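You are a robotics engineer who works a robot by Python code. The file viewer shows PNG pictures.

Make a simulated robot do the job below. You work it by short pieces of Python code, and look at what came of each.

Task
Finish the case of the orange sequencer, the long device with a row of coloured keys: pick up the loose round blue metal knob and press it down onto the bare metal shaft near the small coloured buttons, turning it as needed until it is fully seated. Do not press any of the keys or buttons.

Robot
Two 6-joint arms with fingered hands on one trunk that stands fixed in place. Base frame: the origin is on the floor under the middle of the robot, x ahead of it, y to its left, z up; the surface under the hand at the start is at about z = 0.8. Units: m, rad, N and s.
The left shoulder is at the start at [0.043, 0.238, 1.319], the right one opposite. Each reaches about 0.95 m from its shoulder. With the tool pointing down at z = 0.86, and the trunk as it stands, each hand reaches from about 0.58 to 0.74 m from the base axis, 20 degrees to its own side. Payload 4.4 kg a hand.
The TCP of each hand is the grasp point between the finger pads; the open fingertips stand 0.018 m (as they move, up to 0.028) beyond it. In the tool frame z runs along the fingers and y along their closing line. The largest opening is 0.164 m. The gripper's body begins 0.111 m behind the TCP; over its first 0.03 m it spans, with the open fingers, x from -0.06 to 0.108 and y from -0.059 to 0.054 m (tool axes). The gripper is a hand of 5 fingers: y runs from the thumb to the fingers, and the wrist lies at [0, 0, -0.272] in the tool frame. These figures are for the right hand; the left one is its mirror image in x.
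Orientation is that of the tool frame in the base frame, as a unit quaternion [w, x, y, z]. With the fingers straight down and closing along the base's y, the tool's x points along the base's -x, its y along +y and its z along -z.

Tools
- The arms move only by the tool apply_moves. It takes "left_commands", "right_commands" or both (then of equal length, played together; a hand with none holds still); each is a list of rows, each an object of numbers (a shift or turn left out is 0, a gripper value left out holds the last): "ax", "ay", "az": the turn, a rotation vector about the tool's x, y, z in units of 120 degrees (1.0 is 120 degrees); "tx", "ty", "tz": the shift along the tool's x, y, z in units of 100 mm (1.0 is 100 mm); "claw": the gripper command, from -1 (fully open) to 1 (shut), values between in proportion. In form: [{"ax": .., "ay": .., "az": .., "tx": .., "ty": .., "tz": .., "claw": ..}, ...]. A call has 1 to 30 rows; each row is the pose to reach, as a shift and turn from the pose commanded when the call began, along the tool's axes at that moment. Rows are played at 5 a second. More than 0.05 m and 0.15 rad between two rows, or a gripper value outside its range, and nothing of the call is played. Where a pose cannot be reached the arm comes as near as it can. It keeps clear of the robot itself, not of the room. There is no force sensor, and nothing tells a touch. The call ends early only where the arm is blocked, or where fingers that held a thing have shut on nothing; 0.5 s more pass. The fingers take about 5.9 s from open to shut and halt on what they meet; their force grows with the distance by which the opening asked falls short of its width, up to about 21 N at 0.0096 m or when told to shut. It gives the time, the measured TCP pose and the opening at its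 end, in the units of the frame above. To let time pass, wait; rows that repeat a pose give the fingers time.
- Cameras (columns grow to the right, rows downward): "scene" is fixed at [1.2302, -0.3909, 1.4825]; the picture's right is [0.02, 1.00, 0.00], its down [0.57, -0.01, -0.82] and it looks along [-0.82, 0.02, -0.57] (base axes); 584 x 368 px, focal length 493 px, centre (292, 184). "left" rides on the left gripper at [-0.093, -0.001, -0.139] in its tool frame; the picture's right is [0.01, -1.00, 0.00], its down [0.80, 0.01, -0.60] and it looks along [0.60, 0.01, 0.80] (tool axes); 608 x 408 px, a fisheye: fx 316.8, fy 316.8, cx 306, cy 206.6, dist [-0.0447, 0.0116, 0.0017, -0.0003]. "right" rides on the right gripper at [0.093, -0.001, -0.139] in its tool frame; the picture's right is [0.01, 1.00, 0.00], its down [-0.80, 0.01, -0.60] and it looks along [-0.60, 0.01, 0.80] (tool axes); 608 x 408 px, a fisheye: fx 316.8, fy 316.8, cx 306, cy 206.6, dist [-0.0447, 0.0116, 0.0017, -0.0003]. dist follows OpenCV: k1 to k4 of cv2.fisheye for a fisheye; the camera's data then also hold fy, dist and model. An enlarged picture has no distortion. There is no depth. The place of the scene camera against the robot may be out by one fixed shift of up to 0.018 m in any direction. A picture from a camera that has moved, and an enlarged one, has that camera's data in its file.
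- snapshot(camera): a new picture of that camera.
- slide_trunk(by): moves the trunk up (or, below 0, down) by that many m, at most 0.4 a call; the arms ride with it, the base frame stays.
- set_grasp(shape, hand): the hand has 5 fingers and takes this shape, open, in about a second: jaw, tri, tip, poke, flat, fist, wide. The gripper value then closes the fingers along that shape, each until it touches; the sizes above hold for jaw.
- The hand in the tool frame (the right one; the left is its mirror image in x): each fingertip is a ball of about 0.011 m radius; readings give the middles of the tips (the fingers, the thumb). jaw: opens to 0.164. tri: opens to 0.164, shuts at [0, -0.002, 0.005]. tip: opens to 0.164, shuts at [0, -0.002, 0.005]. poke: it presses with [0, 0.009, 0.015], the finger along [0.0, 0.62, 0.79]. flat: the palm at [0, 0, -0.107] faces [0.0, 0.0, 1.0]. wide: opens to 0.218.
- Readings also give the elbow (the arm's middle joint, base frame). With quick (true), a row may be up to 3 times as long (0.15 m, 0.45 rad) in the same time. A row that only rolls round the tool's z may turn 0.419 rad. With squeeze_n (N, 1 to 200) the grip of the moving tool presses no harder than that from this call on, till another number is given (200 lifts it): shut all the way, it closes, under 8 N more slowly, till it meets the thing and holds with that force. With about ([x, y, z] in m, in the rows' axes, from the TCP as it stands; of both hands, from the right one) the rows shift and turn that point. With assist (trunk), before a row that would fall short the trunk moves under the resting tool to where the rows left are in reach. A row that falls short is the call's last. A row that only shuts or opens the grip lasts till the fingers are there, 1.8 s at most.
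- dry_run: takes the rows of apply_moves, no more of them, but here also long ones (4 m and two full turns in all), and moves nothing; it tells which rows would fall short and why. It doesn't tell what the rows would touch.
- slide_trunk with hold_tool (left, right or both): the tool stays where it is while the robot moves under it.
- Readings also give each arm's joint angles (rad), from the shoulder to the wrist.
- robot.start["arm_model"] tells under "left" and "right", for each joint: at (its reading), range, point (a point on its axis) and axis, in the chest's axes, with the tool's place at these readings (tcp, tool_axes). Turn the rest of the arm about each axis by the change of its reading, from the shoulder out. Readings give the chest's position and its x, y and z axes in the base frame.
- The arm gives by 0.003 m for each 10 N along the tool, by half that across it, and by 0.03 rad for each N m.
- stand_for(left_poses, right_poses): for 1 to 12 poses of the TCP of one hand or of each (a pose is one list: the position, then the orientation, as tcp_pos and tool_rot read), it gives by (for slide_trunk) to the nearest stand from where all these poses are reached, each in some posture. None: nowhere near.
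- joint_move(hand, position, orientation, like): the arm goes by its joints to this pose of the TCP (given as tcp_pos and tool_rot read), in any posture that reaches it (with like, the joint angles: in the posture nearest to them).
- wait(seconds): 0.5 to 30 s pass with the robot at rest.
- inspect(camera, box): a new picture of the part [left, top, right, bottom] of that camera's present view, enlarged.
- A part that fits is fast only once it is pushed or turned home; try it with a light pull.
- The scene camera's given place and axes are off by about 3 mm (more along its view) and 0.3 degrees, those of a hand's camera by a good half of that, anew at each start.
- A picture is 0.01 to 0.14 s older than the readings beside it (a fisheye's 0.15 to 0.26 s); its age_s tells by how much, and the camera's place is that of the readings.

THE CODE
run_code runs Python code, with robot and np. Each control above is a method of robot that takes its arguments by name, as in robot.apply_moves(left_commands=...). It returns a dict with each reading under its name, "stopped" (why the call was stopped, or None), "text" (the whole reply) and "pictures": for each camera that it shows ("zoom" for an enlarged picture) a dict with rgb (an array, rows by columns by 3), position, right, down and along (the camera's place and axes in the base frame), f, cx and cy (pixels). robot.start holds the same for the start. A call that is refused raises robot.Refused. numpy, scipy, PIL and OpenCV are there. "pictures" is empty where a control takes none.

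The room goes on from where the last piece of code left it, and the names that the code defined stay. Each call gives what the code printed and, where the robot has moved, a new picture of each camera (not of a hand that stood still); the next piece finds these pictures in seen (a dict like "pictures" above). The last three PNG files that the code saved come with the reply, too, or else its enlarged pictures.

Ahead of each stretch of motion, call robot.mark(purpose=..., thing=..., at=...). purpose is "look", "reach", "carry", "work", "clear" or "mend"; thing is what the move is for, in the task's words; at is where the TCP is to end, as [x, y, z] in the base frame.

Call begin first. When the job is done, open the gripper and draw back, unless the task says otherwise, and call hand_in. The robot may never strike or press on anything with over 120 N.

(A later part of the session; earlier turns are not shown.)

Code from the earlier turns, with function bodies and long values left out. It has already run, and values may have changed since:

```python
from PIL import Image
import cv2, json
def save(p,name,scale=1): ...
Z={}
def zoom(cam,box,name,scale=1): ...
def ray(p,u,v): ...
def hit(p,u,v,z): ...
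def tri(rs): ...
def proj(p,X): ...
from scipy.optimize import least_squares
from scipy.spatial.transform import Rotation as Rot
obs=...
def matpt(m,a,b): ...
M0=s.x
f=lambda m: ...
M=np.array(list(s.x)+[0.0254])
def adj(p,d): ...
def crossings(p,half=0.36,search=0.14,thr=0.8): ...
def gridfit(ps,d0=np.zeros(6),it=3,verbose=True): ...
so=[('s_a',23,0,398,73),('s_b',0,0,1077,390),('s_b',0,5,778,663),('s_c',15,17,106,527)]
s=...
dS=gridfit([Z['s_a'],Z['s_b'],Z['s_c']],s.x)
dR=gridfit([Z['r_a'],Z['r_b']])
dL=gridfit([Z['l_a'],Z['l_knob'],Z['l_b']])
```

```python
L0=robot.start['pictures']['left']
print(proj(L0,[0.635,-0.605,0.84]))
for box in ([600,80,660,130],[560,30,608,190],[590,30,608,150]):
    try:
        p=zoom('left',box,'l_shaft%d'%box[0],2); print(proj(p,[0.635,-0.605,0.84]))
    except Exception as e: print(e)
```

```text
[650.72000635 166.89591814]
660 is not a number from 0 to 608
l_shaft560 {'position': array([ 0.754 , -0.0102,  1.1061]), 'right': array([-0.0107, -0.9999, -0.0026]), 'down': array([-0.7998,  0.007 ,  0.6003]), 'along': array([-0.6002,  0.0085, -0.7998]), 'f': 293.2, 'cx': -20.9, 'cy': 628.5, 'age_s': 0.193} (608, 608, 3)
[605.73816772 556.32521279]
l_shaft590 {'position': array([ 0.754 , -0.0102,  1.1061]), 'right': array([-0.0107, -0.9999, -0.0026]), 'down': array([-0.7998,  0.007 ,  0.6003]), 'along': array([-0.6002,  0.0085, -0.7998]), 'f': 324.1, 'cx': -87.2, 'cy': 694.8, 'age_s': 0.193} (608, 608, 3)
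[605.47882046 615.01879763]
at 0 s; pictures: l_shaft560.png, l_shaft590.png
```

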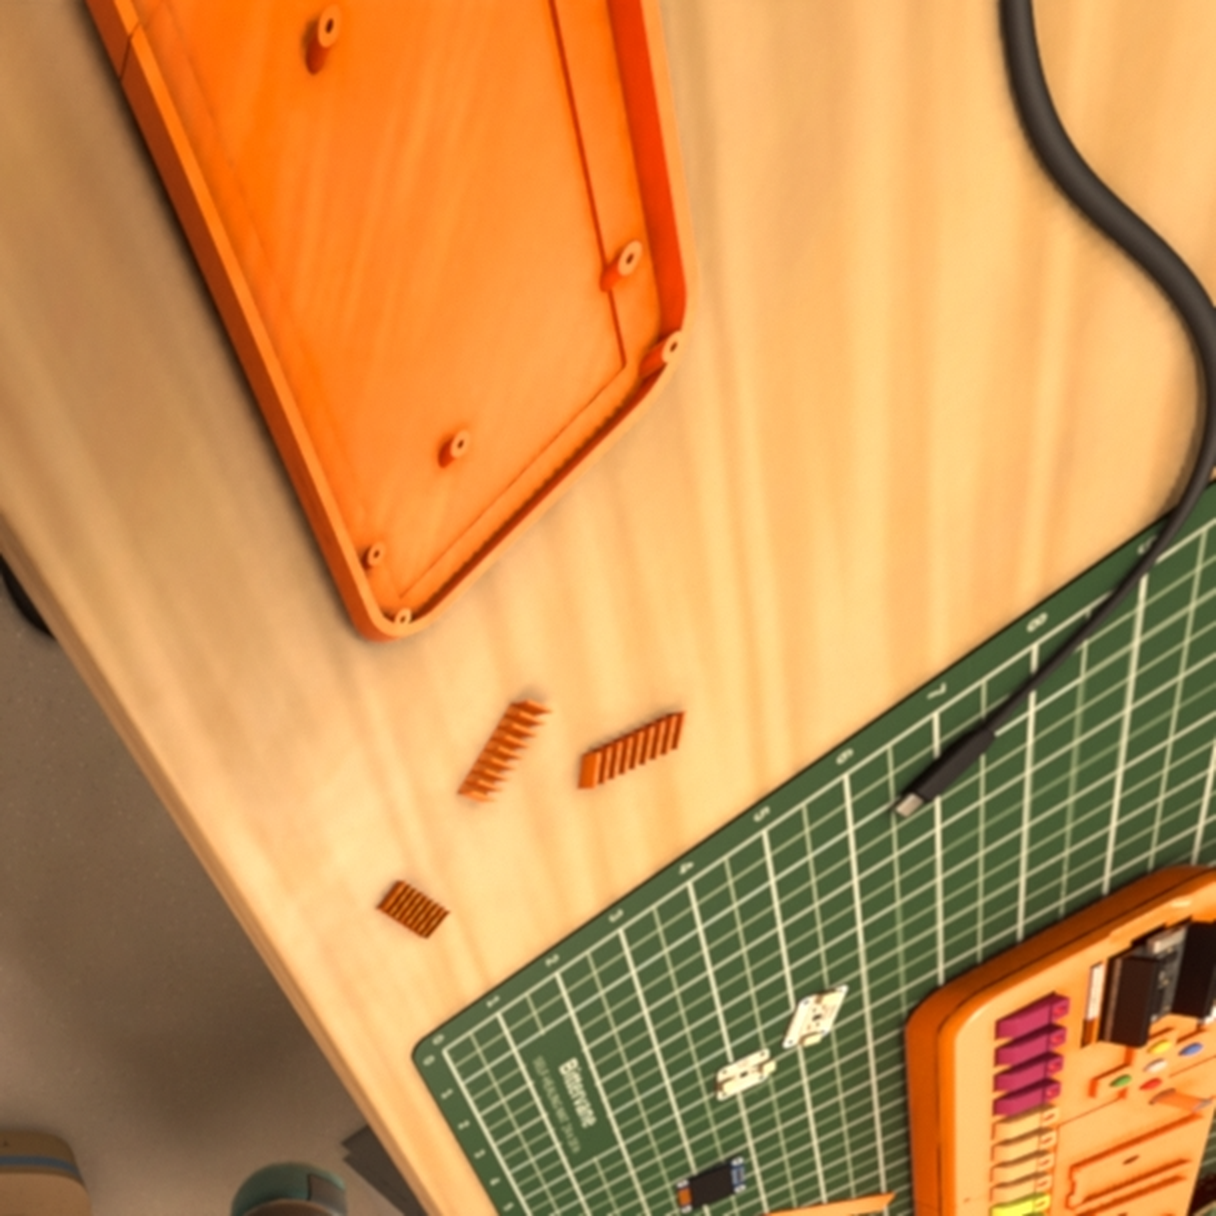

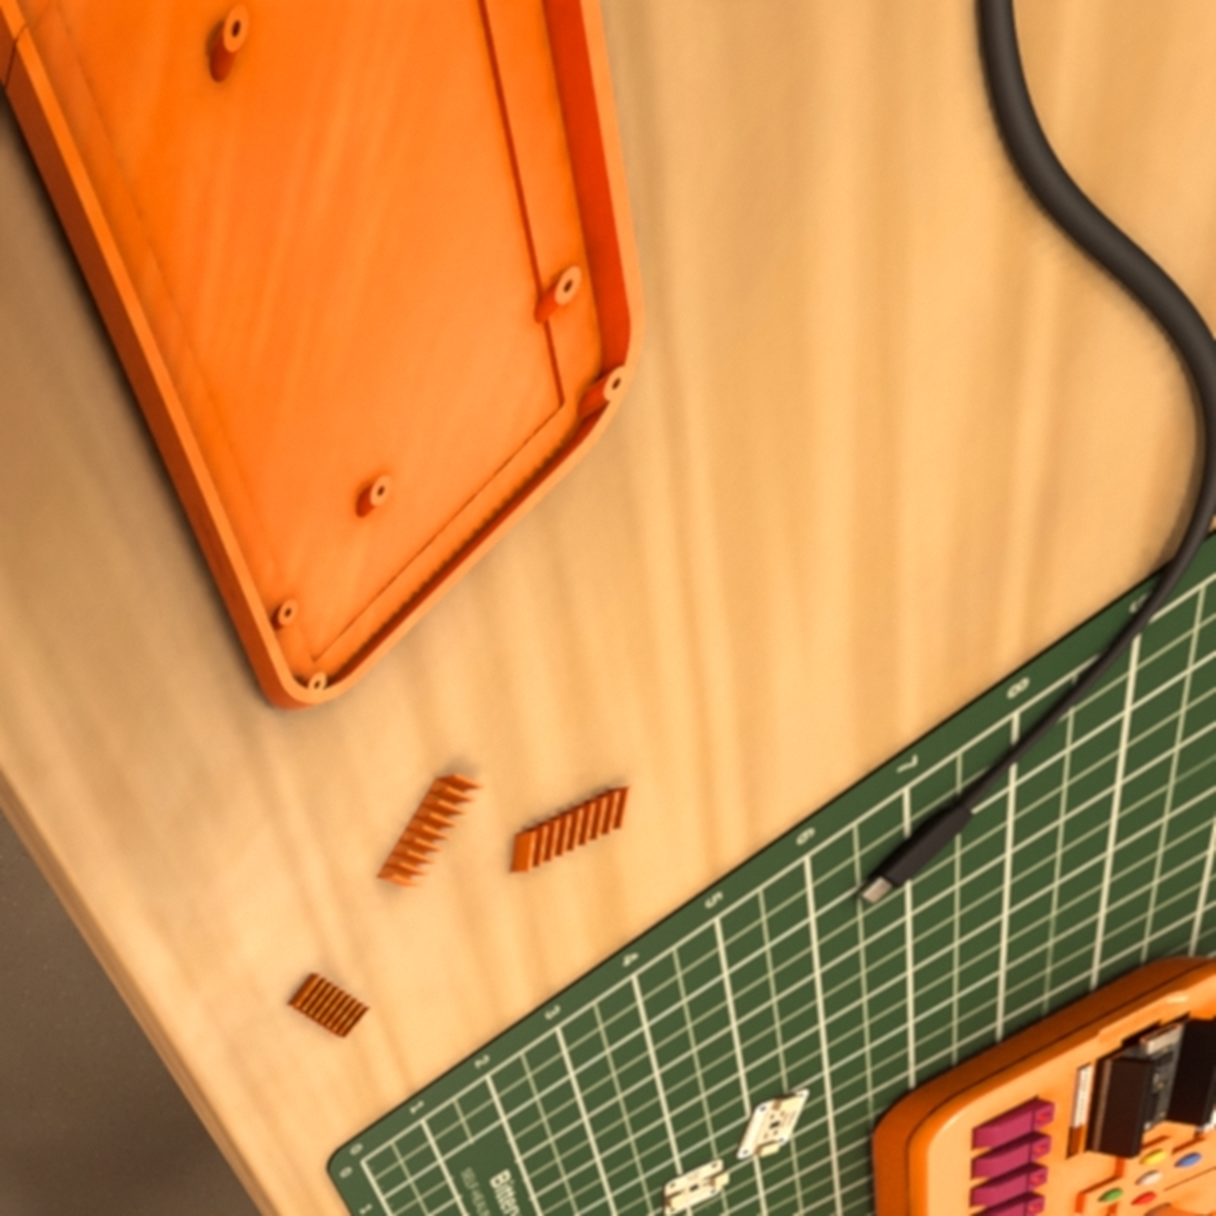

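```python
Ss=adj(Z['s_shaft'],dS); Ls=adj(Z['l_shaft560'],dL); Sk=adj(Z['s_knob'],dS)
for n,a,b in [('top',(405,295),(1207,1105)),('red',(748,502),(1153,1084)),('green',(1044,520),(1122,1081)),('white',(884,627),(1159,1065))]:
    print(n,tri([ray(Ss,a[0]/2,a[1]/2),ray(Ls,b[0]/2,b[1]/2)]))
Sc=adj(Z['s_c'],dS);Rb=adj(Z['r_b'],dR)
for a,b in [((720,49),(909,576)),((808,129),(989,646)),((901,214),(1062,711)),((610,30),(808,556)),((875,302),(1042,766))]:
    print(tri([ray(Sc,a[0]/2,a[1]/2),ray(Rb,b[0]/2,b[1]/2)]))
def topview(p,c,z,half,name,n=800):
    t=np.linspace(-half,half,n); Yg,Xg=np.meshgrid(c[1]+t,c[0]+t)  # right=+y, down=+x
    uv=proj(p,np.stack([Xg.ravel(),Yg.ravel(),np.full(n*n,z)],1)).astype(np.float32)-0.5
    im=cv2.remap(np.asarray(p['rgb']).astype(np.uint8),uv[:,0].reshape(n,n),uv[:,1].reshape(n,n),cv2.INTER_CUBIC)
    if name: Image.fromarray(im).save(name)
    return im
K0=hit(Sk,283,158,0.817);print(K0)
topview(Sk,K0,0.817,0.02,'a.png')
S0=hit(Ss,405/2,295/2,0.842);print(S0)
topview(Ss,S0,0.842,0.01,'b.png')
topview(Sc,S0,0.827,0.1,'c.png');
```

```text
top (array([ 0.63659747, -0.60500084,  0.8369264 ]), [np.float64(8.326176249564972e-05), np.float64(8.326176249545791e-05)])
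red (array([ 0.64346113, -0.58650795,  0.82759967]), [np.float64(0.0002060674647429228), np.float64(0.00020606746474288569)])
green (array([ 0.64501699, -0.57025438,  0.82744042]), [np.float64(0.0002565425079004223), np.float64(0.00025654250790048004)])
white (array([ 0.65289641, -0.57739751,  0.82801872]), [np.float64(0.00022276582864207115), np.float64(0.0002227658286422409)])
(array([ 0.52778799, -0.70432501,  0.82397996]), [np.float64(3.648448611898976e-05), np.float64(3.6484486119090956e-05)])
(array([ 0.56402422, -0.66784303,  0.82399525]), [np.float64(4.462579007192521e-06), np.float64(4.462579006911867e-06)])
(array([ 0.60027348, -0.63167162,  0.8240854 ]), [np.float64(5.496781960259475e-05), np.float64(5.496781960252058e-05)])
(array([ 0.51825323, -0.74163942,  0.82398653]), [np.float64(0.00011342399121223614), np.float64(0.00011342399121204417)])
(array([ 0.63420591, -0.63136308,  0.82380228]), [np.float64(0.00021953722131979597), np.float64(0.00021953722132002308)])
[ 0.3887877  -0.55705921  0.817     ]
[ 0.64124629 -0.60326745  0.842     ]
at 0 s; pictures: a.png, b.png, c.png
```

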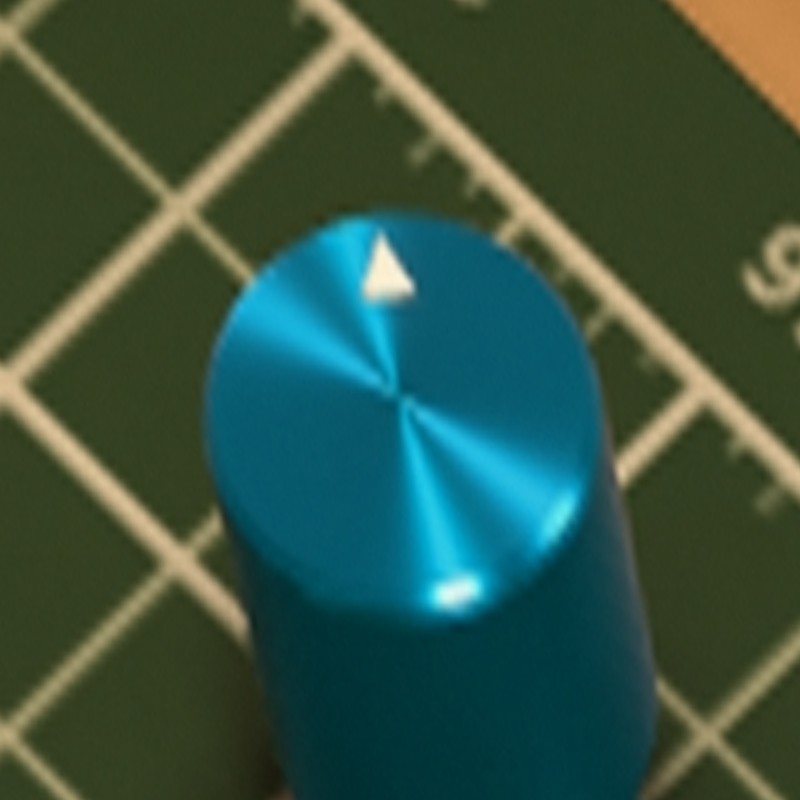

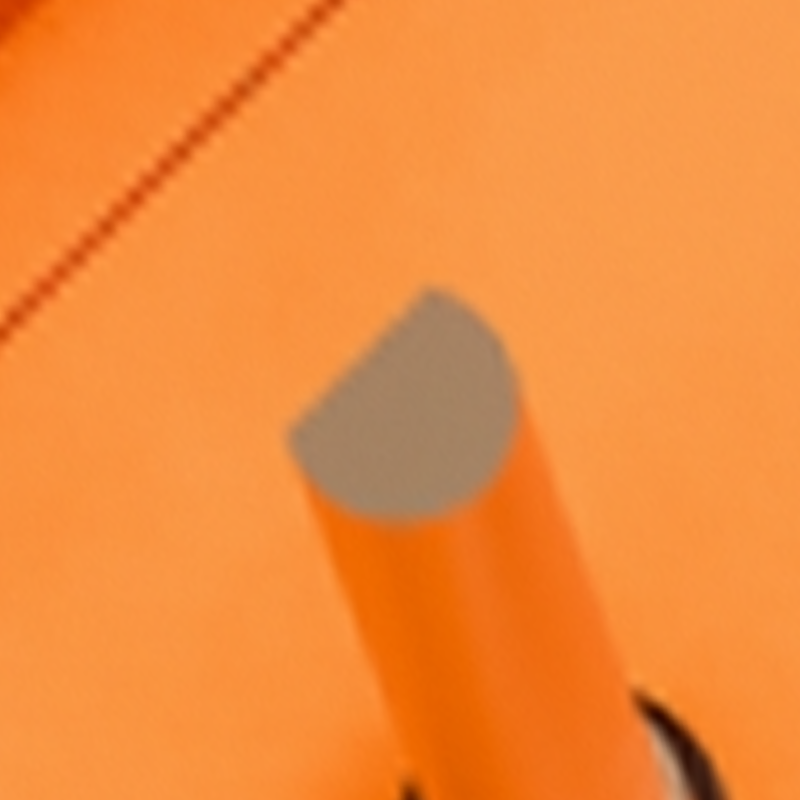

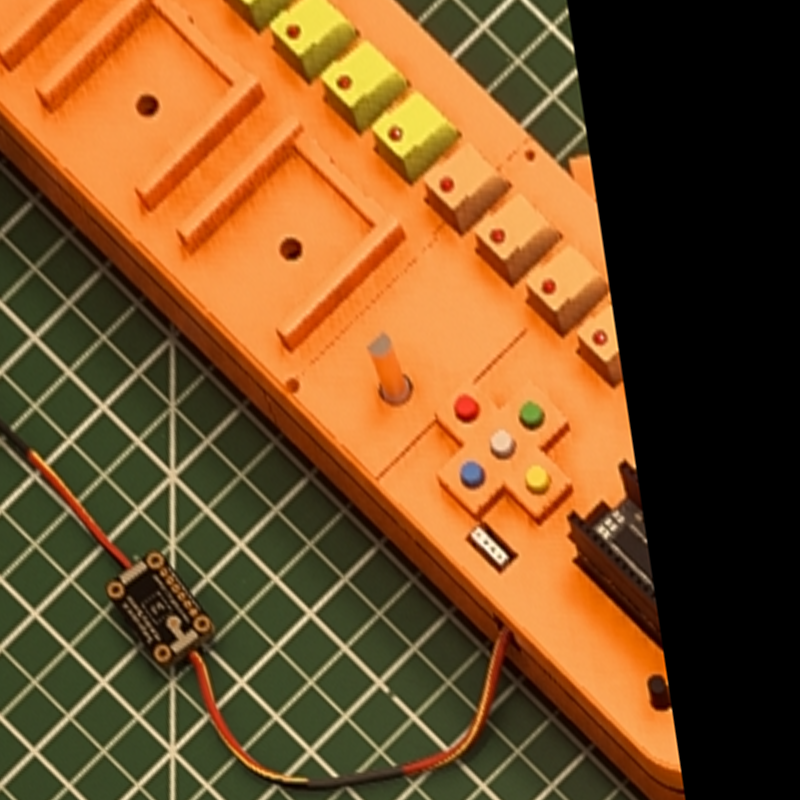

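```python
def Rtool(yaw,lean=0,leandir=0):
    # yaw: azimuth of tool y (deg); lean: fingers point toward azimuth leandir by lean deg
    a=np.radians(yaw); y=np.array([np.cos(a),np.sin(a),0]); z=np.array([0,0,-1.]); R=np.array([np.cross(y,z),y,z]).T
    b=np.radians(leandir); ax=np.cross(z,[np.cos(b),np.sin(b),0])
    return Rot.from_rotvec(ax*np.radians(lean)).as_matrix()@R
def quat(R):
    q=Rot.from_matrix(R).as_quat(); return [float(q[3]),float(q[0]),float(q[1]),float(q[2])]
def Rq(q): return Rot.from_quat([q[1],q[2],q[3],q[0]]).as_matrix()
S0=np.array([0.6366,-0.605,0.837]);K0=np.array([0.389,-0.557,0.817])
for yaw in (45,90,135,225,315):
  for lean in (0,5,10,20):
    R=Rtool(yaw,lean,329)
    r=robot.stand_for(right_poses=[[0.6366,-0.605,0.845]+quat(R),[0.6366,-0.605,0.88]+quat(R)])
    print(yaw,lean,r['text'] if isinstance(r,dict) else r)
for yaw in (6,96,186,276):
    r=robot.stand_for(right_poses=[[0.389,-0.557,0.82]+quat(Rtool(yaw))]);print(yaw,r['text'])
```

```text
45 0 by: None
45 5 by: None
45 10 by: None
45 20 by: -0.3
90 0 by: None
90 5 by: None
90 10 by: None
90 20 by: -0.3
135 0 by: None
135 5 by: None
135 10 by: None
135 20 by: -0.3
225 0 by: None
225 5 by: None
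225 10 by: None
225 20 by: -0.3
315 0 by: None
315 5 by: None
315 10 by: None
315 20 by: -0.3
6 by: 0.0
96 by: 0.0
186 by: 0.0
276 by: 0.0
at 0 s; pictures: scene
```

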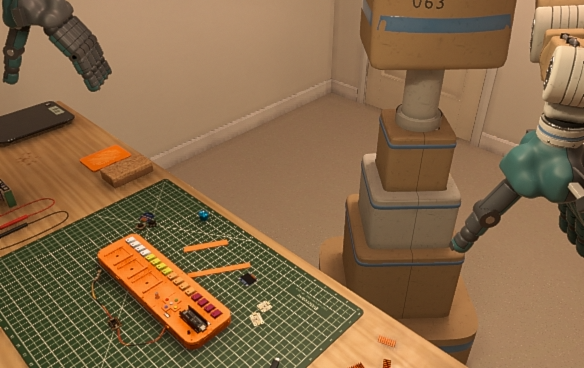

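```python
AM=robot.start['arm_model']['right']
CH=np.array(robot.start['chest position']); CA=np.array(robot.start['chest axes']).T
def fk(q,dz=0,full=False):
    R=np.eye(3);t=np.zeros(3);pts=[]
    for i in range(7):
        ax=np.array(AM['axis'][i]);p=np.array(AM['point'][i]); pts.append(CH+[0,0,dz]+CA@(R@p+t))
        if not ax.any(): continue
        Ri=Rot.from_rotvec(ax/np.linalg.norm(ax)*(q[i]-AM['at'][i])).as_matrix()
        t=t+R@(p-Ri@p);R=R@Ri
    P=CH+[0,0,dz]+CA@(R@np.array(AM['tcp'])+t);Rr=CA@R@np.array(AM['tool_axes']).T
    return (P,Rr,pts) if full else (P,Rr)
print(fk(AM['at']))
idx=[0,1,3,4,5,6];lo=np.array(AM['range'])[idx,0];hi=np.array(AM['range'])[idx,1]
def ik(P,R,dz=0,q0=None):
    q0=np.array(AM['at'] if q0 is None else q0)
    def fn(x):
        q=np.zeros(7);q[idx]=x;p,r=fk(q,dz);return np.r_[p-P,0.3*Rot.from_matrix(r@R.T).as_rotvec()]
    s=least_squares(fn,np.clip(q0[idx],lo+1e-4,hi-1e-4),bounds=(lo,hi));q=np.zeros(7);q[idx]=s.x
    return q,np.linalg.norm(s.fun)
np.set_printoptions(precision=4,suppress=True,linewidth=160)
for lean in (15,20,25,30,35,40,50):
    r=robot.stand_for(right_poses=[[0.6366,-0.605,0.84]+quat(Rtool(59,lean,329))])
    print('lean',lean,r['text'])
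    for dz in (0,-0.1,-0.2,-0.3):
        q,e=ik([0.6366,-0.605,0.84],Rtool(59,lean,329),dz);print('  ',dz,q.round(2),round(e,4))
```

```text
(array([ 0.22000097, -0.86395485,  1.07720743]), array([[-1.00004613e+00, -8.25230000e-04,  2.70289000e-03],
       [-8.07630000e-04,  1.00004683e+00, -3.19595000e-03],
       [-2.70297000e-03, -3.29193000e-03, -9.99992700e-01]]))
lean 15 by: -0.3
   0 [ 0.74  0.71  0.    0.64 -2.6   1.27  1.77] 0.0
   -0.1 [ 0.75  0.81  0.    0.89 -2.55  1.52  1.84] 0.0
   -0.2 [ 0.84  0.89  0.    0.97 -2.52  1.7   1.86] 0.0
   -0.3 [ 1.02  0.94  0.    0.93 -2.54  1.85  1.83] 0.0
lean 20 by: -0.3
   0 [ 0.63  0.72  0.    0.84 -2.61  1.25  1.85] 0.0
   -0.1 [ 0.65  0.82  0.    1.04 -2.55  1.48  1.91] 0.0
   -0.2 [ 0.75  0.91  0.    1.12 -2.49  1.66  1.93] 0.0
   -0.3 [ 0.92  0.97  0.    1.09 -2.49  1.82  1.91] 0.0
lean 25 by: -0.3
   0 [ 0.54  0.72  0.    0.98 -2.64  1.2   1.91] 0.0
   -0.1 [ 0.57  0.83  0.    1.17 -2.56  1.42  1.97] 0.0
   -0.2 [ 0.66  0.93  0.    1.25 -2.48  1.6   2.  ] 0.0
   -0.3 [ 0.83  1.    0.    1.23 -2.45  1.76  1.97] 0.0
lean 30 by: -0.3
   0 [ 0.46  0.71  0.    1.08 -2.68  1.14  1.97] 0.0
   -0.1 [ 0.49  0.83  0.    1.27 -2.59  1.35  2.03] 0.0
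   -0.2 [ 0.58  0.94  0.    1.35 -2.5   1.53  2.05] 0.0
   -0.3 [-0.72  2.57  0.    1.46 -0.55  0.39  1.86] 0.0568
lean 35 by: -0.2
   0 [ 0.39  0.7   0.    1.16 -2.73  1.06  2.03] 0.0
   -0.1 [ 0.42  0.83  0.    1.35 -2.63  1.28  2.08] 0.0
   -0.2 [ 0.51  0.96  0.    1.45 -2.52  1.46  2.11] 0.0
   -0.3 [-0.71  2.57  0.    1.52 -0.76  0.29  2.06] 0.048
lean 40 by: -0.2
   0 [ 0.34  0.69  0.    1.23 -2.8   0.99  2.09] 0.0
   -0.1 [ 0.36  0.82  0.    1.42 -2.69  1.2   2.14] 0.0
   -0.2 [ 0.44  0.96  0.    1.53 -2.57  1.38  2.17] 0.0
   -0.3 [-0.71  2.57  0.    1.57 -1.14  0.21  2.44] 0.0406
lean 50 by: -0.1
   0 [ 0.24  0.69  0.    1.28 -2.86  0.8   2.15] 0.0161
   -0.1 [ 0.25  0.79  0.    1.52 -2.86  1.04  2.24] 0.0
   -0.2 [ 0.32  0.95  0.    1.65 -2.71  1.23  2.28] 0.0
   -0.3 [-0.72  2.57  0.    1.59 -1.73  0.16  3.  ] 0.0391
at 0 s; pictures: scene
```

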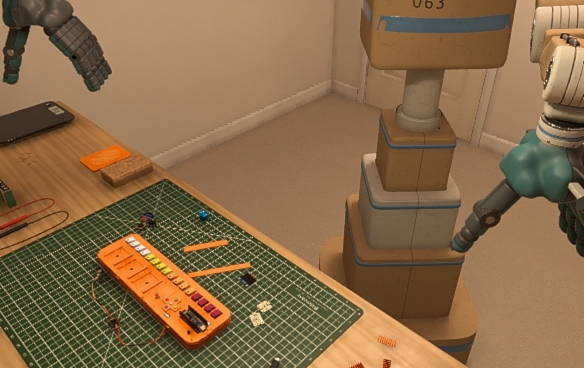

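```python
cmdP=np.array(robot.start['right_tcp_pos']);cmdR=Rq(robot.start['right_tool_rot'])
def row(P,R,P0,R0,claw=None):
    t=R0.T@(np.array(P)-P0)/0.1; a=Rot.from_matrix(R0.T@R).as_rotvec()/np.radians(120)
    d=dict(tx=float(t[0]),ty=float(t[1]),tz=float(t[2]),ax=float(a[0]),ay=float(a[1]),az=float(a[2]))
    if claw is not None: d['claw']=float(claw)
    return d
for yaw in (59,135):
  for lean in (0,5,10,15,20,30):
    r=robot.dry_run(right_commands=[row([0.389,-0.557,0.88],Rtool(90),cmdP,cmdR),row([0.6366,-0.605,0.88],Rtool(yaw,lean,329),cmdP,cmdR),row([0.6366,-0.605,0.84],Rtool(yaw,lean,329),cmdP,cmdR)])
    print(yaw,lean,r['text'])
```

```text
59 0 right hand would fall short: row 1, 2, 3 (row 1: the arm can't take that pose from this posture; short by 0.35 m and 0.0 rad; the last pose is in reach with the trunk moved by -0.15 m; with assist the robot looks for a place from which the rows are in reach)
right fingertips at the last pose, as now bent (base frame): [[0.644, -0.499, 0.836], [0.669, -0.514, 0.836], [0.693, -0.528, 0.836], [0.718, -0.543, 0.836], [0.584, -0.684, 0.84]]
59 5 right hand would fall short: row 1, 2, 3 (row 1: the arm can't take that pose from this posture; short by 0.35 m and 0.0 rad; the last pose is in reach with the trunk moved by -0.05 m; with assist the robot looks for a place from which the rows are in reach)
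right fingertips at the last pose, as now bent (base frame): [[0.645, -0.5, 0.832], [0.67, -0.514, 0.835], [0.693, -0.529, 0.837], [0.718, -0.544, 0.84], [0.584, -0.684, 0.84]]
59 10 right hand would fall short: row 1 (row 1: the arm can't take that pose from this posture; short by 0.35 m and 0.0 rad; another posture of the arm reaches the last pose; with assist the robot looks for a place from which the rows are in reach)
right fingertips at the last pose, as now bent (base frame): [[0.646, -0.5, 0.828], [0.67, -0.515, 0.834], [0.694, -0.529, 0.839], [0.718, -0.544, 0.844], [0.585, -0.684, 0.84]]
59 15 right hand would fall short: row 1 (row 1: the arm can't take that pose from this posture; short by 0.35 m and 0.0 rad; another posture of the arm reaches the last pose; with assist the robot looks for a place from which the rows are in reach)
right fingertips at the last pose, as now bent (base frame): [[0.647, -0.501, 0.825], [0.671, -0.515, 0.833], [0.694, -0.529, 0.84], [0.718, -0.543, 0.848], [0.585, -0.684, 0.84]]
59 20 right hand would fall short: row 1 (row 1: the arm can't take that pose from this posture; short by 0.35 m and 0.0 rad; another posture of the arm reaches the last pose; with assist the robot looks for a place from which the rows are in reach)
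right fingertips at the last pose, as now bent (base frame): [[0.648, -0.502, 0.821], [0.672, -0.516, 0.832], [0.694, -0.529, 0.841], [0.718, -0.543, 0.852], [0.585, -0.684, 0.84]]
59 30 right hand would fall short: row 1 (row 1: the arm can't take that pose from this posture; short by 0.35 m and 0.0 rad; another posture of the arm reaches the last pose; with assist the robot looks for a place from which the rows are in reach)
right fingertips at the last pose, as now bent (base frame): [[0.652, -0.504, 0.815], [0.674, -0.517, 0.83], [0.694, -0.529, 0.844], [0.716, -0.542, 0.859], [0.586, -0.685, 0.84]]
135 0 right hand would fall short: row 1, 2, 3 (row 1: the arm can't take that pose from this posture; short by 0.35 m and 0.0 rad; the last pose is in reach with the trunk moved by -0.15 m; with assist the robot looks for a place from which the rows are in reach)
right fingertips at the last pose, as now bent (base frame): [[0.537, -0.566, 0.835], [0.558, -0.545, 0.835], [0.577, -0.526, 0.835], [0.598, -0.505, 0.835], [0.701, -0.669, 0.84]]
135 5 right hand would fall short: row 1, 2, 3 (row 1: the arm can't take that pose from this posture; short by 0.35 m and 0.0 rad; the last pose is in reach with the trunk moved by -0.05 m; with assist the robot looks for a place from which the rows are in reach)
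right fingertips at the last pose, as now bent (base frame): [[0.538, -0.567, 0.827], [0.558, -0.546, 0.827], [0.578, -0.526, 0.828], [0.599, -0.506, 0.828], [0.701, -0.669, 0.848]]
135 10 right hand would fall short: row 1 (row 1: the arm can't take that pose from this posture; short by 0.35 m and 0.0 rad; another posture of the arm reaches the last pose; with assist the robot looks for a place from which the rows are in reach)
right fingertips at the last pose, as now bent (base frame): [[0.54, -0.568, 0.818], [0.56, -0.547, 0.819], [0.58, -0.527, 0.82], [0.6, -0.506, 0.822], [0.701, -0.668, 0.856]]
135 15 right hand would fall short: row 1 (row 1: the arm can't take that pose from this posture; short by 0.35 m and 0.0 rad; another posture of the arm reaches the last pose; with assist the robot looks for a place from which the rows are in reach)
right fingertips at the last pose, as now bent (base frame): [[0.542, -0.569, 0.81], [0.562, -0.548, 0.811], [0.581, -0.528, 0.813], [0.602, -0.508, 0.815], [0.699, -0.667, 0.864]]
135 20 right hand would fall short: row 1 (row 1: the arm can't take that pose from this posture; short by 0.35 m and 0.0 rad; another posture of the arm reaches the last pose; with assist the robot looks for a place from which the rows are in reach)
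right fingertips at the last pose, as now bent (base frame): [[0.545, -0.571, 0.802], [0.565, -0.55, 0.804], [0.584, -0.53, 0.806], [0.604, -0.509, 0.809], [0.698, -0.666, 0.872]]
135 30 right hand would fall short: row 1 (row 1: the arm can't take that pose from this posture; short by 0.35 m and 0.0 rad; another posture of the arm reaches the last pose; with assist the robot looks for a place from which the rows are in reach)
right fingertips at the last pose, as now bent (base frame): [[0.552, -0.575, 0.786], [0.572, -0.554, 0.79], [0.591, -0.534, 0.793], [0.61, -0.513, 0.797], [0.692, -0.663, 0.887]]
at 0 s; pictures: scene
```

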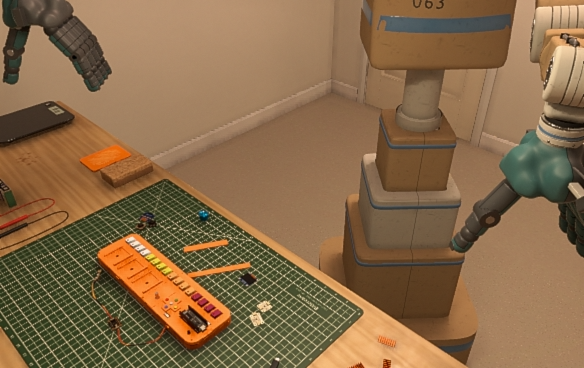

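```python
OFF=cmdP-fk(AM['at'])[0];print(OFF)
rng=np.random.default_rng(0)
def allik(P,R,dz=0,n=25,off=OFF):
    sols=[];best=(None,9)
    for k in range(n):
        q0=np.zeros(7);q0[idx]=rng.uniform(lo,hi);q,e=ik(np.array(P)-off,R,dz,q0)
        if e<best[1]:best=(q,e)
        if e<1e-4 and not any(np.abs(q-s).max()<0.02 for s in sols): sols.append(q)
    return sols,best
for dz in (0,-0.1,-0.2,-0.3):
    print('dz',dz)
    s,b=allik([0.389,-0.557,0.82],Rtool(96),dz);print(' knob',np.round(s,2))
    for lean in (0,5,10):
        s,b=allik([0.6366,-0.605,0.845],Rtool(135,lean,329),dz,12);print(' shaft',lean,np.round(s,2) if s else b)
q=np.array(AM['at'])
for t in np.linspace(0,1,21):
    q,e=ik(cmdP+(np.array([0.389,-0.557,0.88])-cmdP)*t-OFF,Rtool(90),0,q);print(round(t,2),q.round(2),round(e,4))
```

```text
[ 0.0068 -0.0061 -0.007 ]
dz 0
 knob [[ 0.01  0.98  0.    1.61 -2.16  1.59  1.5 ]
 [ 0.01  0.98  0.    1.61  0.98 -1.59 -1.64]]
 shaft 0 (array([ 1.0262,  0.7141,  0.    ,  0.1758, -2.6414,  1.3213,  0.2841]), np.float64(0.025179320680475577))
 shaft 5 (array([ 1.0196,  0.7112,  0.    ,  0.1758, -2.6412,  1.2641,  0.2847]), np.float64(0.008246836630057625))
 shaft 10 [[ 0.83  0.72  0.    0.53 -2.6   1.34  0.4 ]
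 [ 0.83  0.72  0.    0.53  0.54 -1.34 -2.75]]
dz -0.1
 knob [[ 0.02  1.24  0.    1.74  1.24 -1.63 -1.51]
 [ 0.02  1.24  0.    1.74 -1.9   1.63  1.63]]
 shaft 0 (array([ 1.1625,  0.7768,  0.    ,  0.1756, -2.6858,  1.4965,  0.2764]), np.float64(0.009699656782513947))
 shaft 5 [[ 0.98  0.79  0.    0.52 -2.61  1.58  0.38]
 [ 0.98  0.79  0.    0.52  0.53 -1.58 -2.77]]
 shaft 10 [[ 0.83  0.81  0.    0.79  0.59 -1.6  -2.67]
 [ 0.83  0.81  0.    0.79 -2.55  1.6   0.48]]
dz -0.2
 knob [[-0.64  2.32  0.    1.75 -0.85  0.84  1.41]
 [ 0.03  1.53  0.    1.79  1.53 -1.6  -1.45]
 [-0.64  2.33  0.    1.75  2.29 -0.83 -1.73]
 [ 0.03  1.53  0.    1.79 -1.61  1.6   1.7 ]]
 shaft 0 (array([ 1.3086,  0.8315,  0.    ,  0.1755, -2.7455,  1.6511,  0.269 ]), np.float64(0.0047508566643119495))
 shaft 5 [[ 1.07  0.86  0.    0.62 -2.61  1.77  0.4 ]
 [ 1.07  0.86  0.    0.62  0.53 -1.77 -2.74]]
 shaft 10 [[ 0.93  0.88  0.    0.86  0.61 -1.78 -2.65]]
dz -0.3
 knob [[ 0.06  1.81  0.    1.75  1.81 -1.58 -1.48]
 [-0.16  2.05  0.    1.74 -1.12  1.34  1.57]
 [ 0.06  1.81  0.    1.75 -1.32  1.57  1.66]
 [-0.16  2.05  0.    1.74  2.03 -1.33 -1.57]]
 shaft 0 (array([ 1.4632,  0.8756,  0.    ,  0.1753, -2.8195,  1.782 ,  0.2613]), np.float64(0.010261595292615298))
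 shaft 5 [[ 1.28  0.89  0.    0.51 -2.7   1.88  0.35]
 [ 1.28  0.89  0.    0.51  0.44 -1.88 -2.8 ]]
 shaft 10 [[ 1.12  0.92  0.    0.79  0.55 -1.91 -2.69]]
0.0 [-0.25  1.73  0.    0.75 -1.28  1.53  0.69] 0.0
0.05 [-0.45  1.81  0.    0.86 -1.09  1.41  0.73] 0.0
0.1 [-0.73  1.94  0.    0.93 -0.8   1.26  0.71] 0.0011
0.15 [-0.71  1.94  0.    0.99 -0.83  1.24  0.76] 0.0045
0.2 [-0.7   1.94  0.    1.05 -0.86  1.21  0.82] 0.0071
0.25 [-0.69  1.93  0.    1.11 -0.89  1.18  0.88] 0.0087
0.3 [-0.68  1.93  0.    1.17 -0.92  1.15  0.94] 0.0094
0.35 [-0.67  1.93  0.    1.23 -0.95  1.12  1.  ] 0.0092
0.4 [-0.66  1.93  0.    1.3  -0.98  1.09  1.06] 0.0079
0.45 [-0.65  1.93  0.    1.36 -1.01  1.06  1.13] 0.0057
0.5 [-0.65  1.93  0.    1.42 -1.05  1.02  1.19] 0.0025
0.55 [-0.76  2.03  0.    1.47 -0.93  0.9   1.18] 0.0
0.6 [-0.87  2.14  0.    1.49 -0.79  0.8   1.15] 0.0
0.65 [-0.94  2.22  0.    1.52 -0.69  0.72  1.13] 0.0
0.7 [-1.    2.3   0.    1.54 -0.6   0.66  1.11] 0.0
0.75 [-1.04  2.37  0.    1.56 -0.51  0.6   1.09] 0.0
0.8 [-1.09  2.43  0.    1.58 -0.42  0.55  1.06] 0.0
0.85 [-1.12  2.5   0.    1.59 -0.32  0.51  1.02] 0.0
0.9 [-1.15  2.56  0.    1.6  -0.23  0.47  0.99] 0.0011
0.95 [-1.14  2.57  0.    1.65 -0.22  0.42  0.99] 0.0126
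1.0 [-1.13  2.57  0.    1.69 -0.22  0.37  0.99] 0.0252
at 0 s; pictures: none, as the robot has not moved
```

```python
p=adj(zoom('scene',[128,268,212,321],'s_env',2),dS)
im=topview(p,S0,0.8245,0.05,None,1000).copy()
for r in (10,21,24.5,32,39): cv2.circle(im,(500,500),int(r*10),(0,0,255),1)
for a in range(0,360,30):
    u,v=500+430*np.sin(np.radians(a)),500+430*np.cos(np.radians(a)); cv2.putText(im,str(a),(int(u)-15,int(v)),0,0.6,(255,255,255),2)
Image.fromarray(im).save('a.png')
zoom('scene',[0,0,160,100],'s_hand',2)
for z in (0.824,0.8245,0.825): print(hit(Ss,440/2,450/2,z))
```

```text
s_env {'position': array([ 1.2302, -0.3909,  1.4825]), 'right': array([0.0233, 0.9997, 0.    ]), 'down': array([ 0.5688, -0.0132, -0.8224]), 'along': array([-0.8222,  0.0191, -0.5689]), 'f': 3420.3, 'cx': 1139.1, 'cy': -583.2, 'age_s': 0.122} (368, 584, 3)
s_hand {'position': array([ 1.2302, -0.3909,  1.4825]), 'right': array([0.0233, 0.9997, 0.    ]), 'down': array([ 0.5688, -0.0132, -0.8224]), 'along': array([-0.8222,  0.0191, -0.5689]), 'f': 1798.0, 'cx': 1065.8, 'cy': 671.6, 'age_s': 0.122} (368, 584, 3)
[ 0.6358 -0.6053  0.824 ]
[ 0.6362 -0.6051  0.8245]
[ 0.6367 -0.605   0.825 ]
at 0 s; pictures: s_env.png, a.png, s_hand.png
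```

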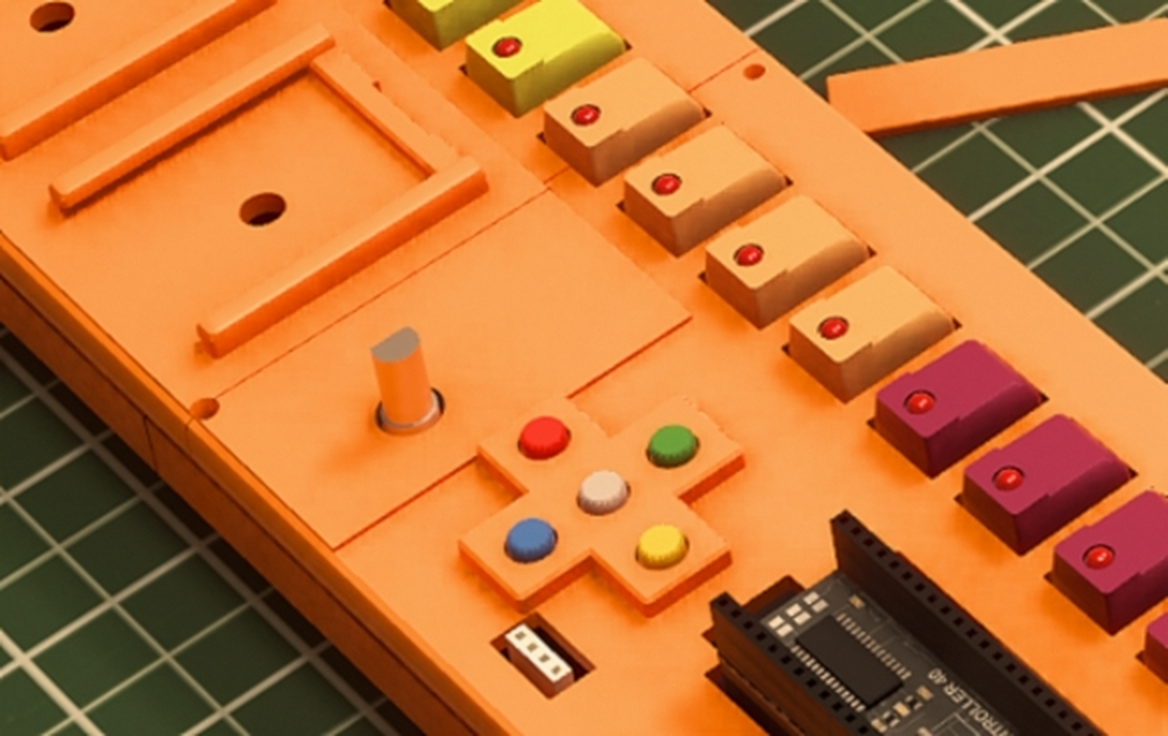

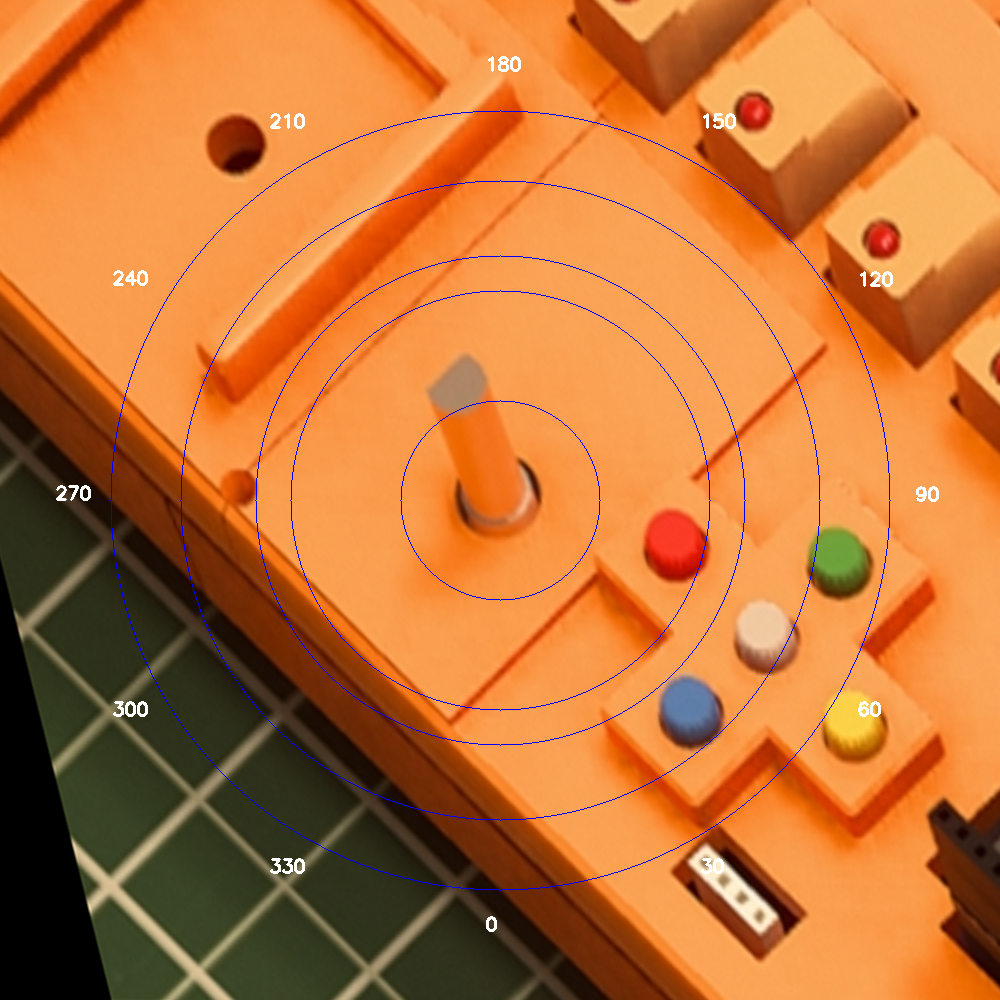

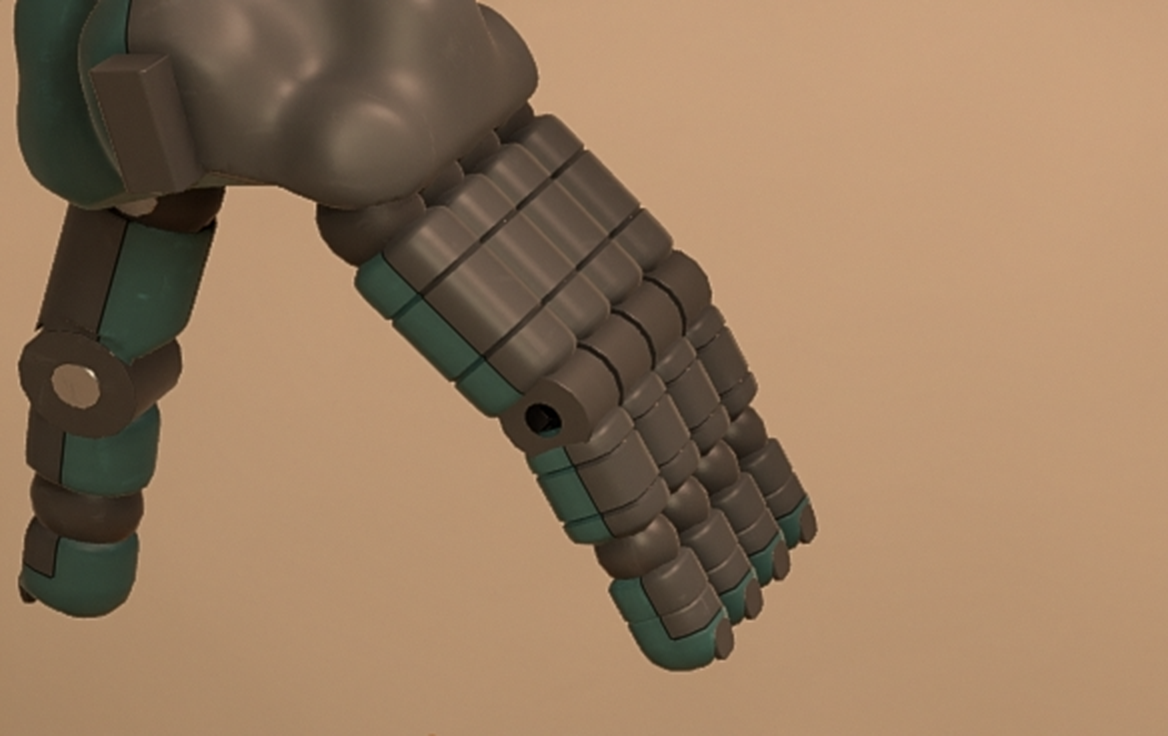

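```python
robot.mark(purpose='reach',thing='blue knob',at=[0.389,-0.557,0.82])
r=robot.set_grasp(shape='tri',hand='right');print(r['text'])
zoom('scene',[0,0,160,100],'s_hand',2);
```

```text
time: 0.9
left_tcp_pos: [0.6614, -0.009, 0.9662]
left_tool_rot: [-0.002, -0.001, 1.0, 0.002]
left_finger_gap: 0.1639
left_shape: jaw
left_fingertips: [[-0.0432, 0.0924, 0.0067], [-0.015, 0.0928, 0.0057], [0.014, 0.0929, 0.0062], [0.0429, 0.0931, 0.0059], [0.0001, -0.0971, 0.0038]]
left_joint angles: [1.232, -0.11, 0.0, 0.665, 0.147, -1.796, 1.997]
left_elbow: [0.3563, 0.1266, 1.1992]
right_tcp_pos: [0.2271, -0.8699, 1.0703]
right_tool_rot: [-0.003, -0.001, 1.0, 0.003]
right_finger_gap: 0.1639
right_shape: tri
right_fingertips: [[0.0433, 0.093, 0.0065], [0.0139, 0.0932, 0.0075], [-0.0144, 0.0936, 0.0064], [-0.0424, 0.0923, 0.0064], [0.0, -0.0956, 0.0037]]
right_joint angles: [-0.251, 1.731, 0.0, 0.752, -1.274, 1.522, 0.689]
right_elbow: [0.0348, -0.5924, 1.3569]
trunk travel left (down, up): [-0.557, 0.185]
chest position: [0.0091, -0.0071, 1.3036]
chest axes: [[0.9999, 0.0001, -0.0144], [0.0, 1.0, 0.0055], [0.0144, -0.0055, 0.9999]]
s_hand {'position': array([ 1.2302, -0.3909,  1.4825]), 'right': array([0.0233, 0.9997, 0.    ]), 'down': array([ 0.5688, -0.0132, -0.8224]), 'along': array([-0.8222,  0.0191, -0.5689]), 'f': 1798.0, 'cx': 1065.8, 'cy': 671.6, 'age_s': 0.086} (368, 584, 3)
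at 1 s; pictures: scene, s_hand.png
```

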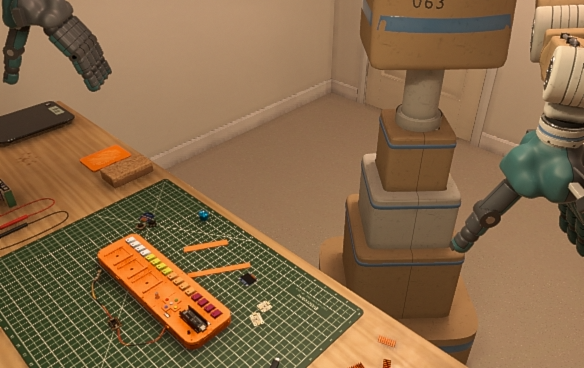

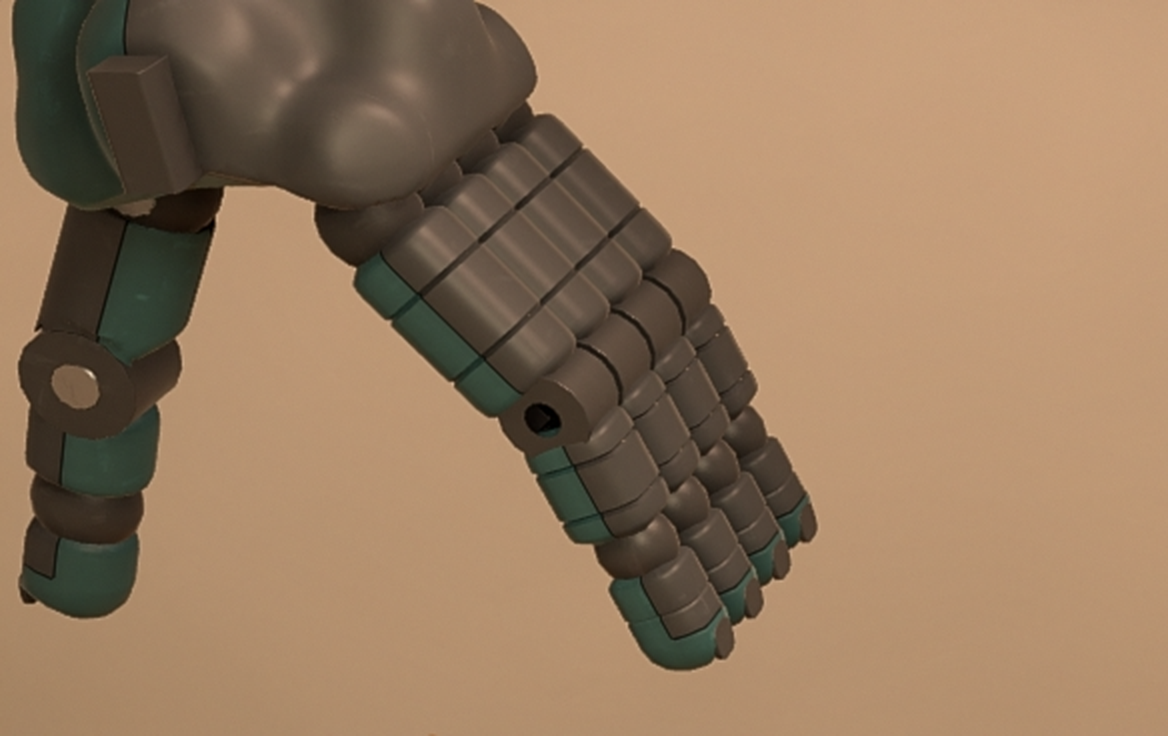

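```python
Sb=adj(Z['s_b'],dS)
for uv in [(662,0),(1168,337)]:
    e=hit(Sb,uv[0]/2,uv[1]/2,0.799);print(e,(np.array([0.661,-0.105])-e[:2])@np.array([-.707,.707]))
for dz in (-0.12,-0.15):
  for yf in (295,315,340):
    yp=yf-39
    for P,y in (([0.389,-0.557,0.89],yp),([0.389,-0.557,0.82],yp),([0.6366,-0.605,0.88],yf),([0.6366,-0.605,0.835],yf)):
        q,e=ik(np.array(P)-OFF,Rtool(y,6,y),dz,[0.3,1.1,0,1.3,-2.1,1.6,-1.8]);print(dz,y,P,q.round(2),round(e,4))
```

```text
[ 0.4844 -0.3752  0.799 ] 0.06614309596029581
[ 0.6339 -0.229   0.799 ] 0.06846909097700173
-0.12 256 [0.389, -0.557, 0.89] [ 0.1   1.41  0.    1.84 -1.79  1.75 -1.04] 0.0
-0.12 256 [0.389, -0.557, 0.82] [ 0.06  1.22  0.    1.81 -2.    1.75 -1.1 ] 0.0
-0.12 295 [0.6366, -0.605, 0.88] [ 1.03  0.8   0.    0.6  -2.68  1.71 -2.39] 0.0
-0.12 295 [0.6366, -0.605, 0.835] [ 1.    0.77  0.    0.54 -2.68  1.61 -2.4 ] 0.0
-0.12 276 [0.389, -0.557, 0.89] [ 0.04  1.47  0.    1.87 -1.76  1.65 -1.37] 0.0
-0.12 276 [0.389, -0.557, 0.82] [ 0.02  1.26  0.    1.84 -1.97  1.68 -1.42] 0.0
-0.12 315 [0.6366, -0.605, 0.88] [ 0.99  0.82  0.    0.65 -2.62  1.71 -2.72] 0.0
-0.12 315 [0.6366, -0.605, 0.835] [ 0.96  0.79  0.    0.6  -2.63  1.62 -2.73] 0.0
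-0.12 301 [0.389, -0.557, 0.89] [-0.04  1.57  0.    1.89 -1.69  1.5  -1.8 ] 0.0
-0.12 301 [0.389, -0.557, 0.82] [-0.04  1.32  0.    1.86 -1.92  1.57 -1.84] 0.0
-0.12 340 [0.6366, -0.605, 0.88] [ 0.84  0.86  0.    0.92 -2.49  1.75 -3.  ] 0.0258
-0.12 340 [0.6366, -0.605, 0.835] [ 0.79  0.82  0.    0.89 -2.51  1.67 -3.  ] 0.0279
-0.15 256 [0.389, -0.557, 0.89] [ 0.12  1.49  0.    1.84 -1.71  1.75 -1.03] 0.0
-0.15 256 [0.389, -0.557, 0.82] [ 0.08  1.3   0.    1.83 -1.91  1.75 -1.07] 0.0
-0.15 295 [0.6366, -0.605, 0.88] [ 1.06  0.82  0.    0.62 -2.68  1.76 -2.39] 0.0
-0.15 295 [0.6366, -0.605, 0.835] [ 1.01  0.79  0.    0.58 -2.68  1.68 -2.39] 0.0
-0.15 276 [0.389, -0.557, 0.89] [ 0.05  1.56  0.    1.87 -1.67  1.63 -1.36] 0.0
-0.15 276 [0.389, -0.557, 0.82] [ 0.03  1.35  0.    1.86 -1.88  1.67 -1.39] 0.0
-0.15 315 [0.6366, -0.605, 0.88] [ 1.03  0.84  0.    0.67 -2.62  1.76 -2.72] 0.0
-0.15 315 [0.6366, -0.605, 0.835] [ 0.98  0.81  0.    0.64 -2.62  1.68 -2.72] 0.0
-0.15 301 [0.389, -0.557, 0.89] [-0.07  1.71  0.    1.89 -1.57  1.44 -1.8 ] 0.0
-0.15 301 [0.389, -0.557, 0.82] [-0.04  1.42  0.    1.88 -1.83  1.55 -1.82] 0.0
-0.15 340 [0.6366, -0.605, 0.88] [ 0.88  0.88  0.    0.92 -2.48  1.8  -3.  ] 0.0253
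-0.15 340 [0.6366, -0.605, 0.835] [ 0.82  0.85  0.    0.91 -2.5   1.73 -3.  ] 0.0263
at 1 s; pictures: none, as the robot has not moved
```

```python
robot.mark(purpose='reach',thing='blue knob',at=[0.389,-0.557,0.82])
r=robot.slide_trunk(by=-0.12);print(r['text']);last=r
DZ=r['chest position'][2]-CH[2]
cmdP=np.array(r['right_tcp_pos']);cmdR=Rq(r['right_tool_rot'])
qa=np.array(r['right_joint angles']); print(cmdP-fk(qa,DZ)[0])
HP=np.array([0.389,-0.557,0.875]);HR=Rtool(256,6,256)
qb,e=ik(HP-OFF,HR,DZ,[0.1,1.4,0,1.8,-1.8,1.7,-1.0])
def wrist(q): return fk(q,DZ,True)[2][5]+OFF
arc=[]
for t in np.linspace(0,1,11):
    w=wrist(qa+(qb-qa)*t);arc.append(w);print(round(t,1),w)
```

```text
time: 3.0
left_tcp_pos: [0.6607, -0.0076, 0.8476]
left_tool_rot: [-0.001, -0.001, 1.0, 0.002]
left_finger_gap: 0.1639
left_shape: jaw
left_fingertips: [[-0.0432, 0.0924, 0.0067], [-0.015, 0.0928, 0.0057], [0.014, 0.0929, 0.0062], [0.0429, 0.0931, 0.0059], [0.0001, -0.0971, 0.0038]]
left_joint angles: [1.218, -0.112, 0.0, 0.756, 0.129, -1.845, 2.004]
left_elbow: [0.3602, 0.1257, 1.0636]
right_tcp_pos: [0.2258, -0.87, 0.9517]
right_tool_rot: [-0.003, -0.001, 1.0, 0.002]
right_finger_gap: 0.1639
right_shape: tri
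right_fingertips: [[0.0433, 0.093, 0.0065], [0.0139, 0.0932, 0.0075], [-0.0144, 0.0936, 0.0064], [-0.0424, 0.0923, 0.0064], [0.0, -0.0956, 0.0037]]
right_joint angles: [-0.396, 1.792, 0.0, 0.757, -1.101, 1.456, 0.658]
right_elbow: [0.0425, -0.5901, 1.2536]
trunk travel left (down, up): [-0.437, 0.305]
chest position: [0.017, -0.0062, 1.1842]
chest axes: [[0.999, 0.0002, -0.0447], [0.0, 1.0, 0.0053], [0.0447, -0.0053, 0.999]]
[ 0.0067 -0.0054 -0.0135]
0.0 [ 0.2173 -0.8705  1.23  ]
0.1 [ 0.2415 -0.8523  1.2017]
0.2 [ 0.2665 -0.8291  1.1773]
0.3 [ 0.2914 -0.8014  1.1574]
0.4 [ 0.3154 -0.7696  1.1422]
0.5 [ 0.3376 -0.7343  1.1319]
0.6 [ 0.3572 -0.6961  1.1263]
0.7 [ 0.3735 -0.6558  1.1254]
0.8 [ 0.3857 -0.6141  1.1286]
0.9 [ 0.3933 -0.5717  1.1355]
1.0 [ 0.3958 -0.5295  1.1455]
at 3 s; pictures: scene, right, left
```

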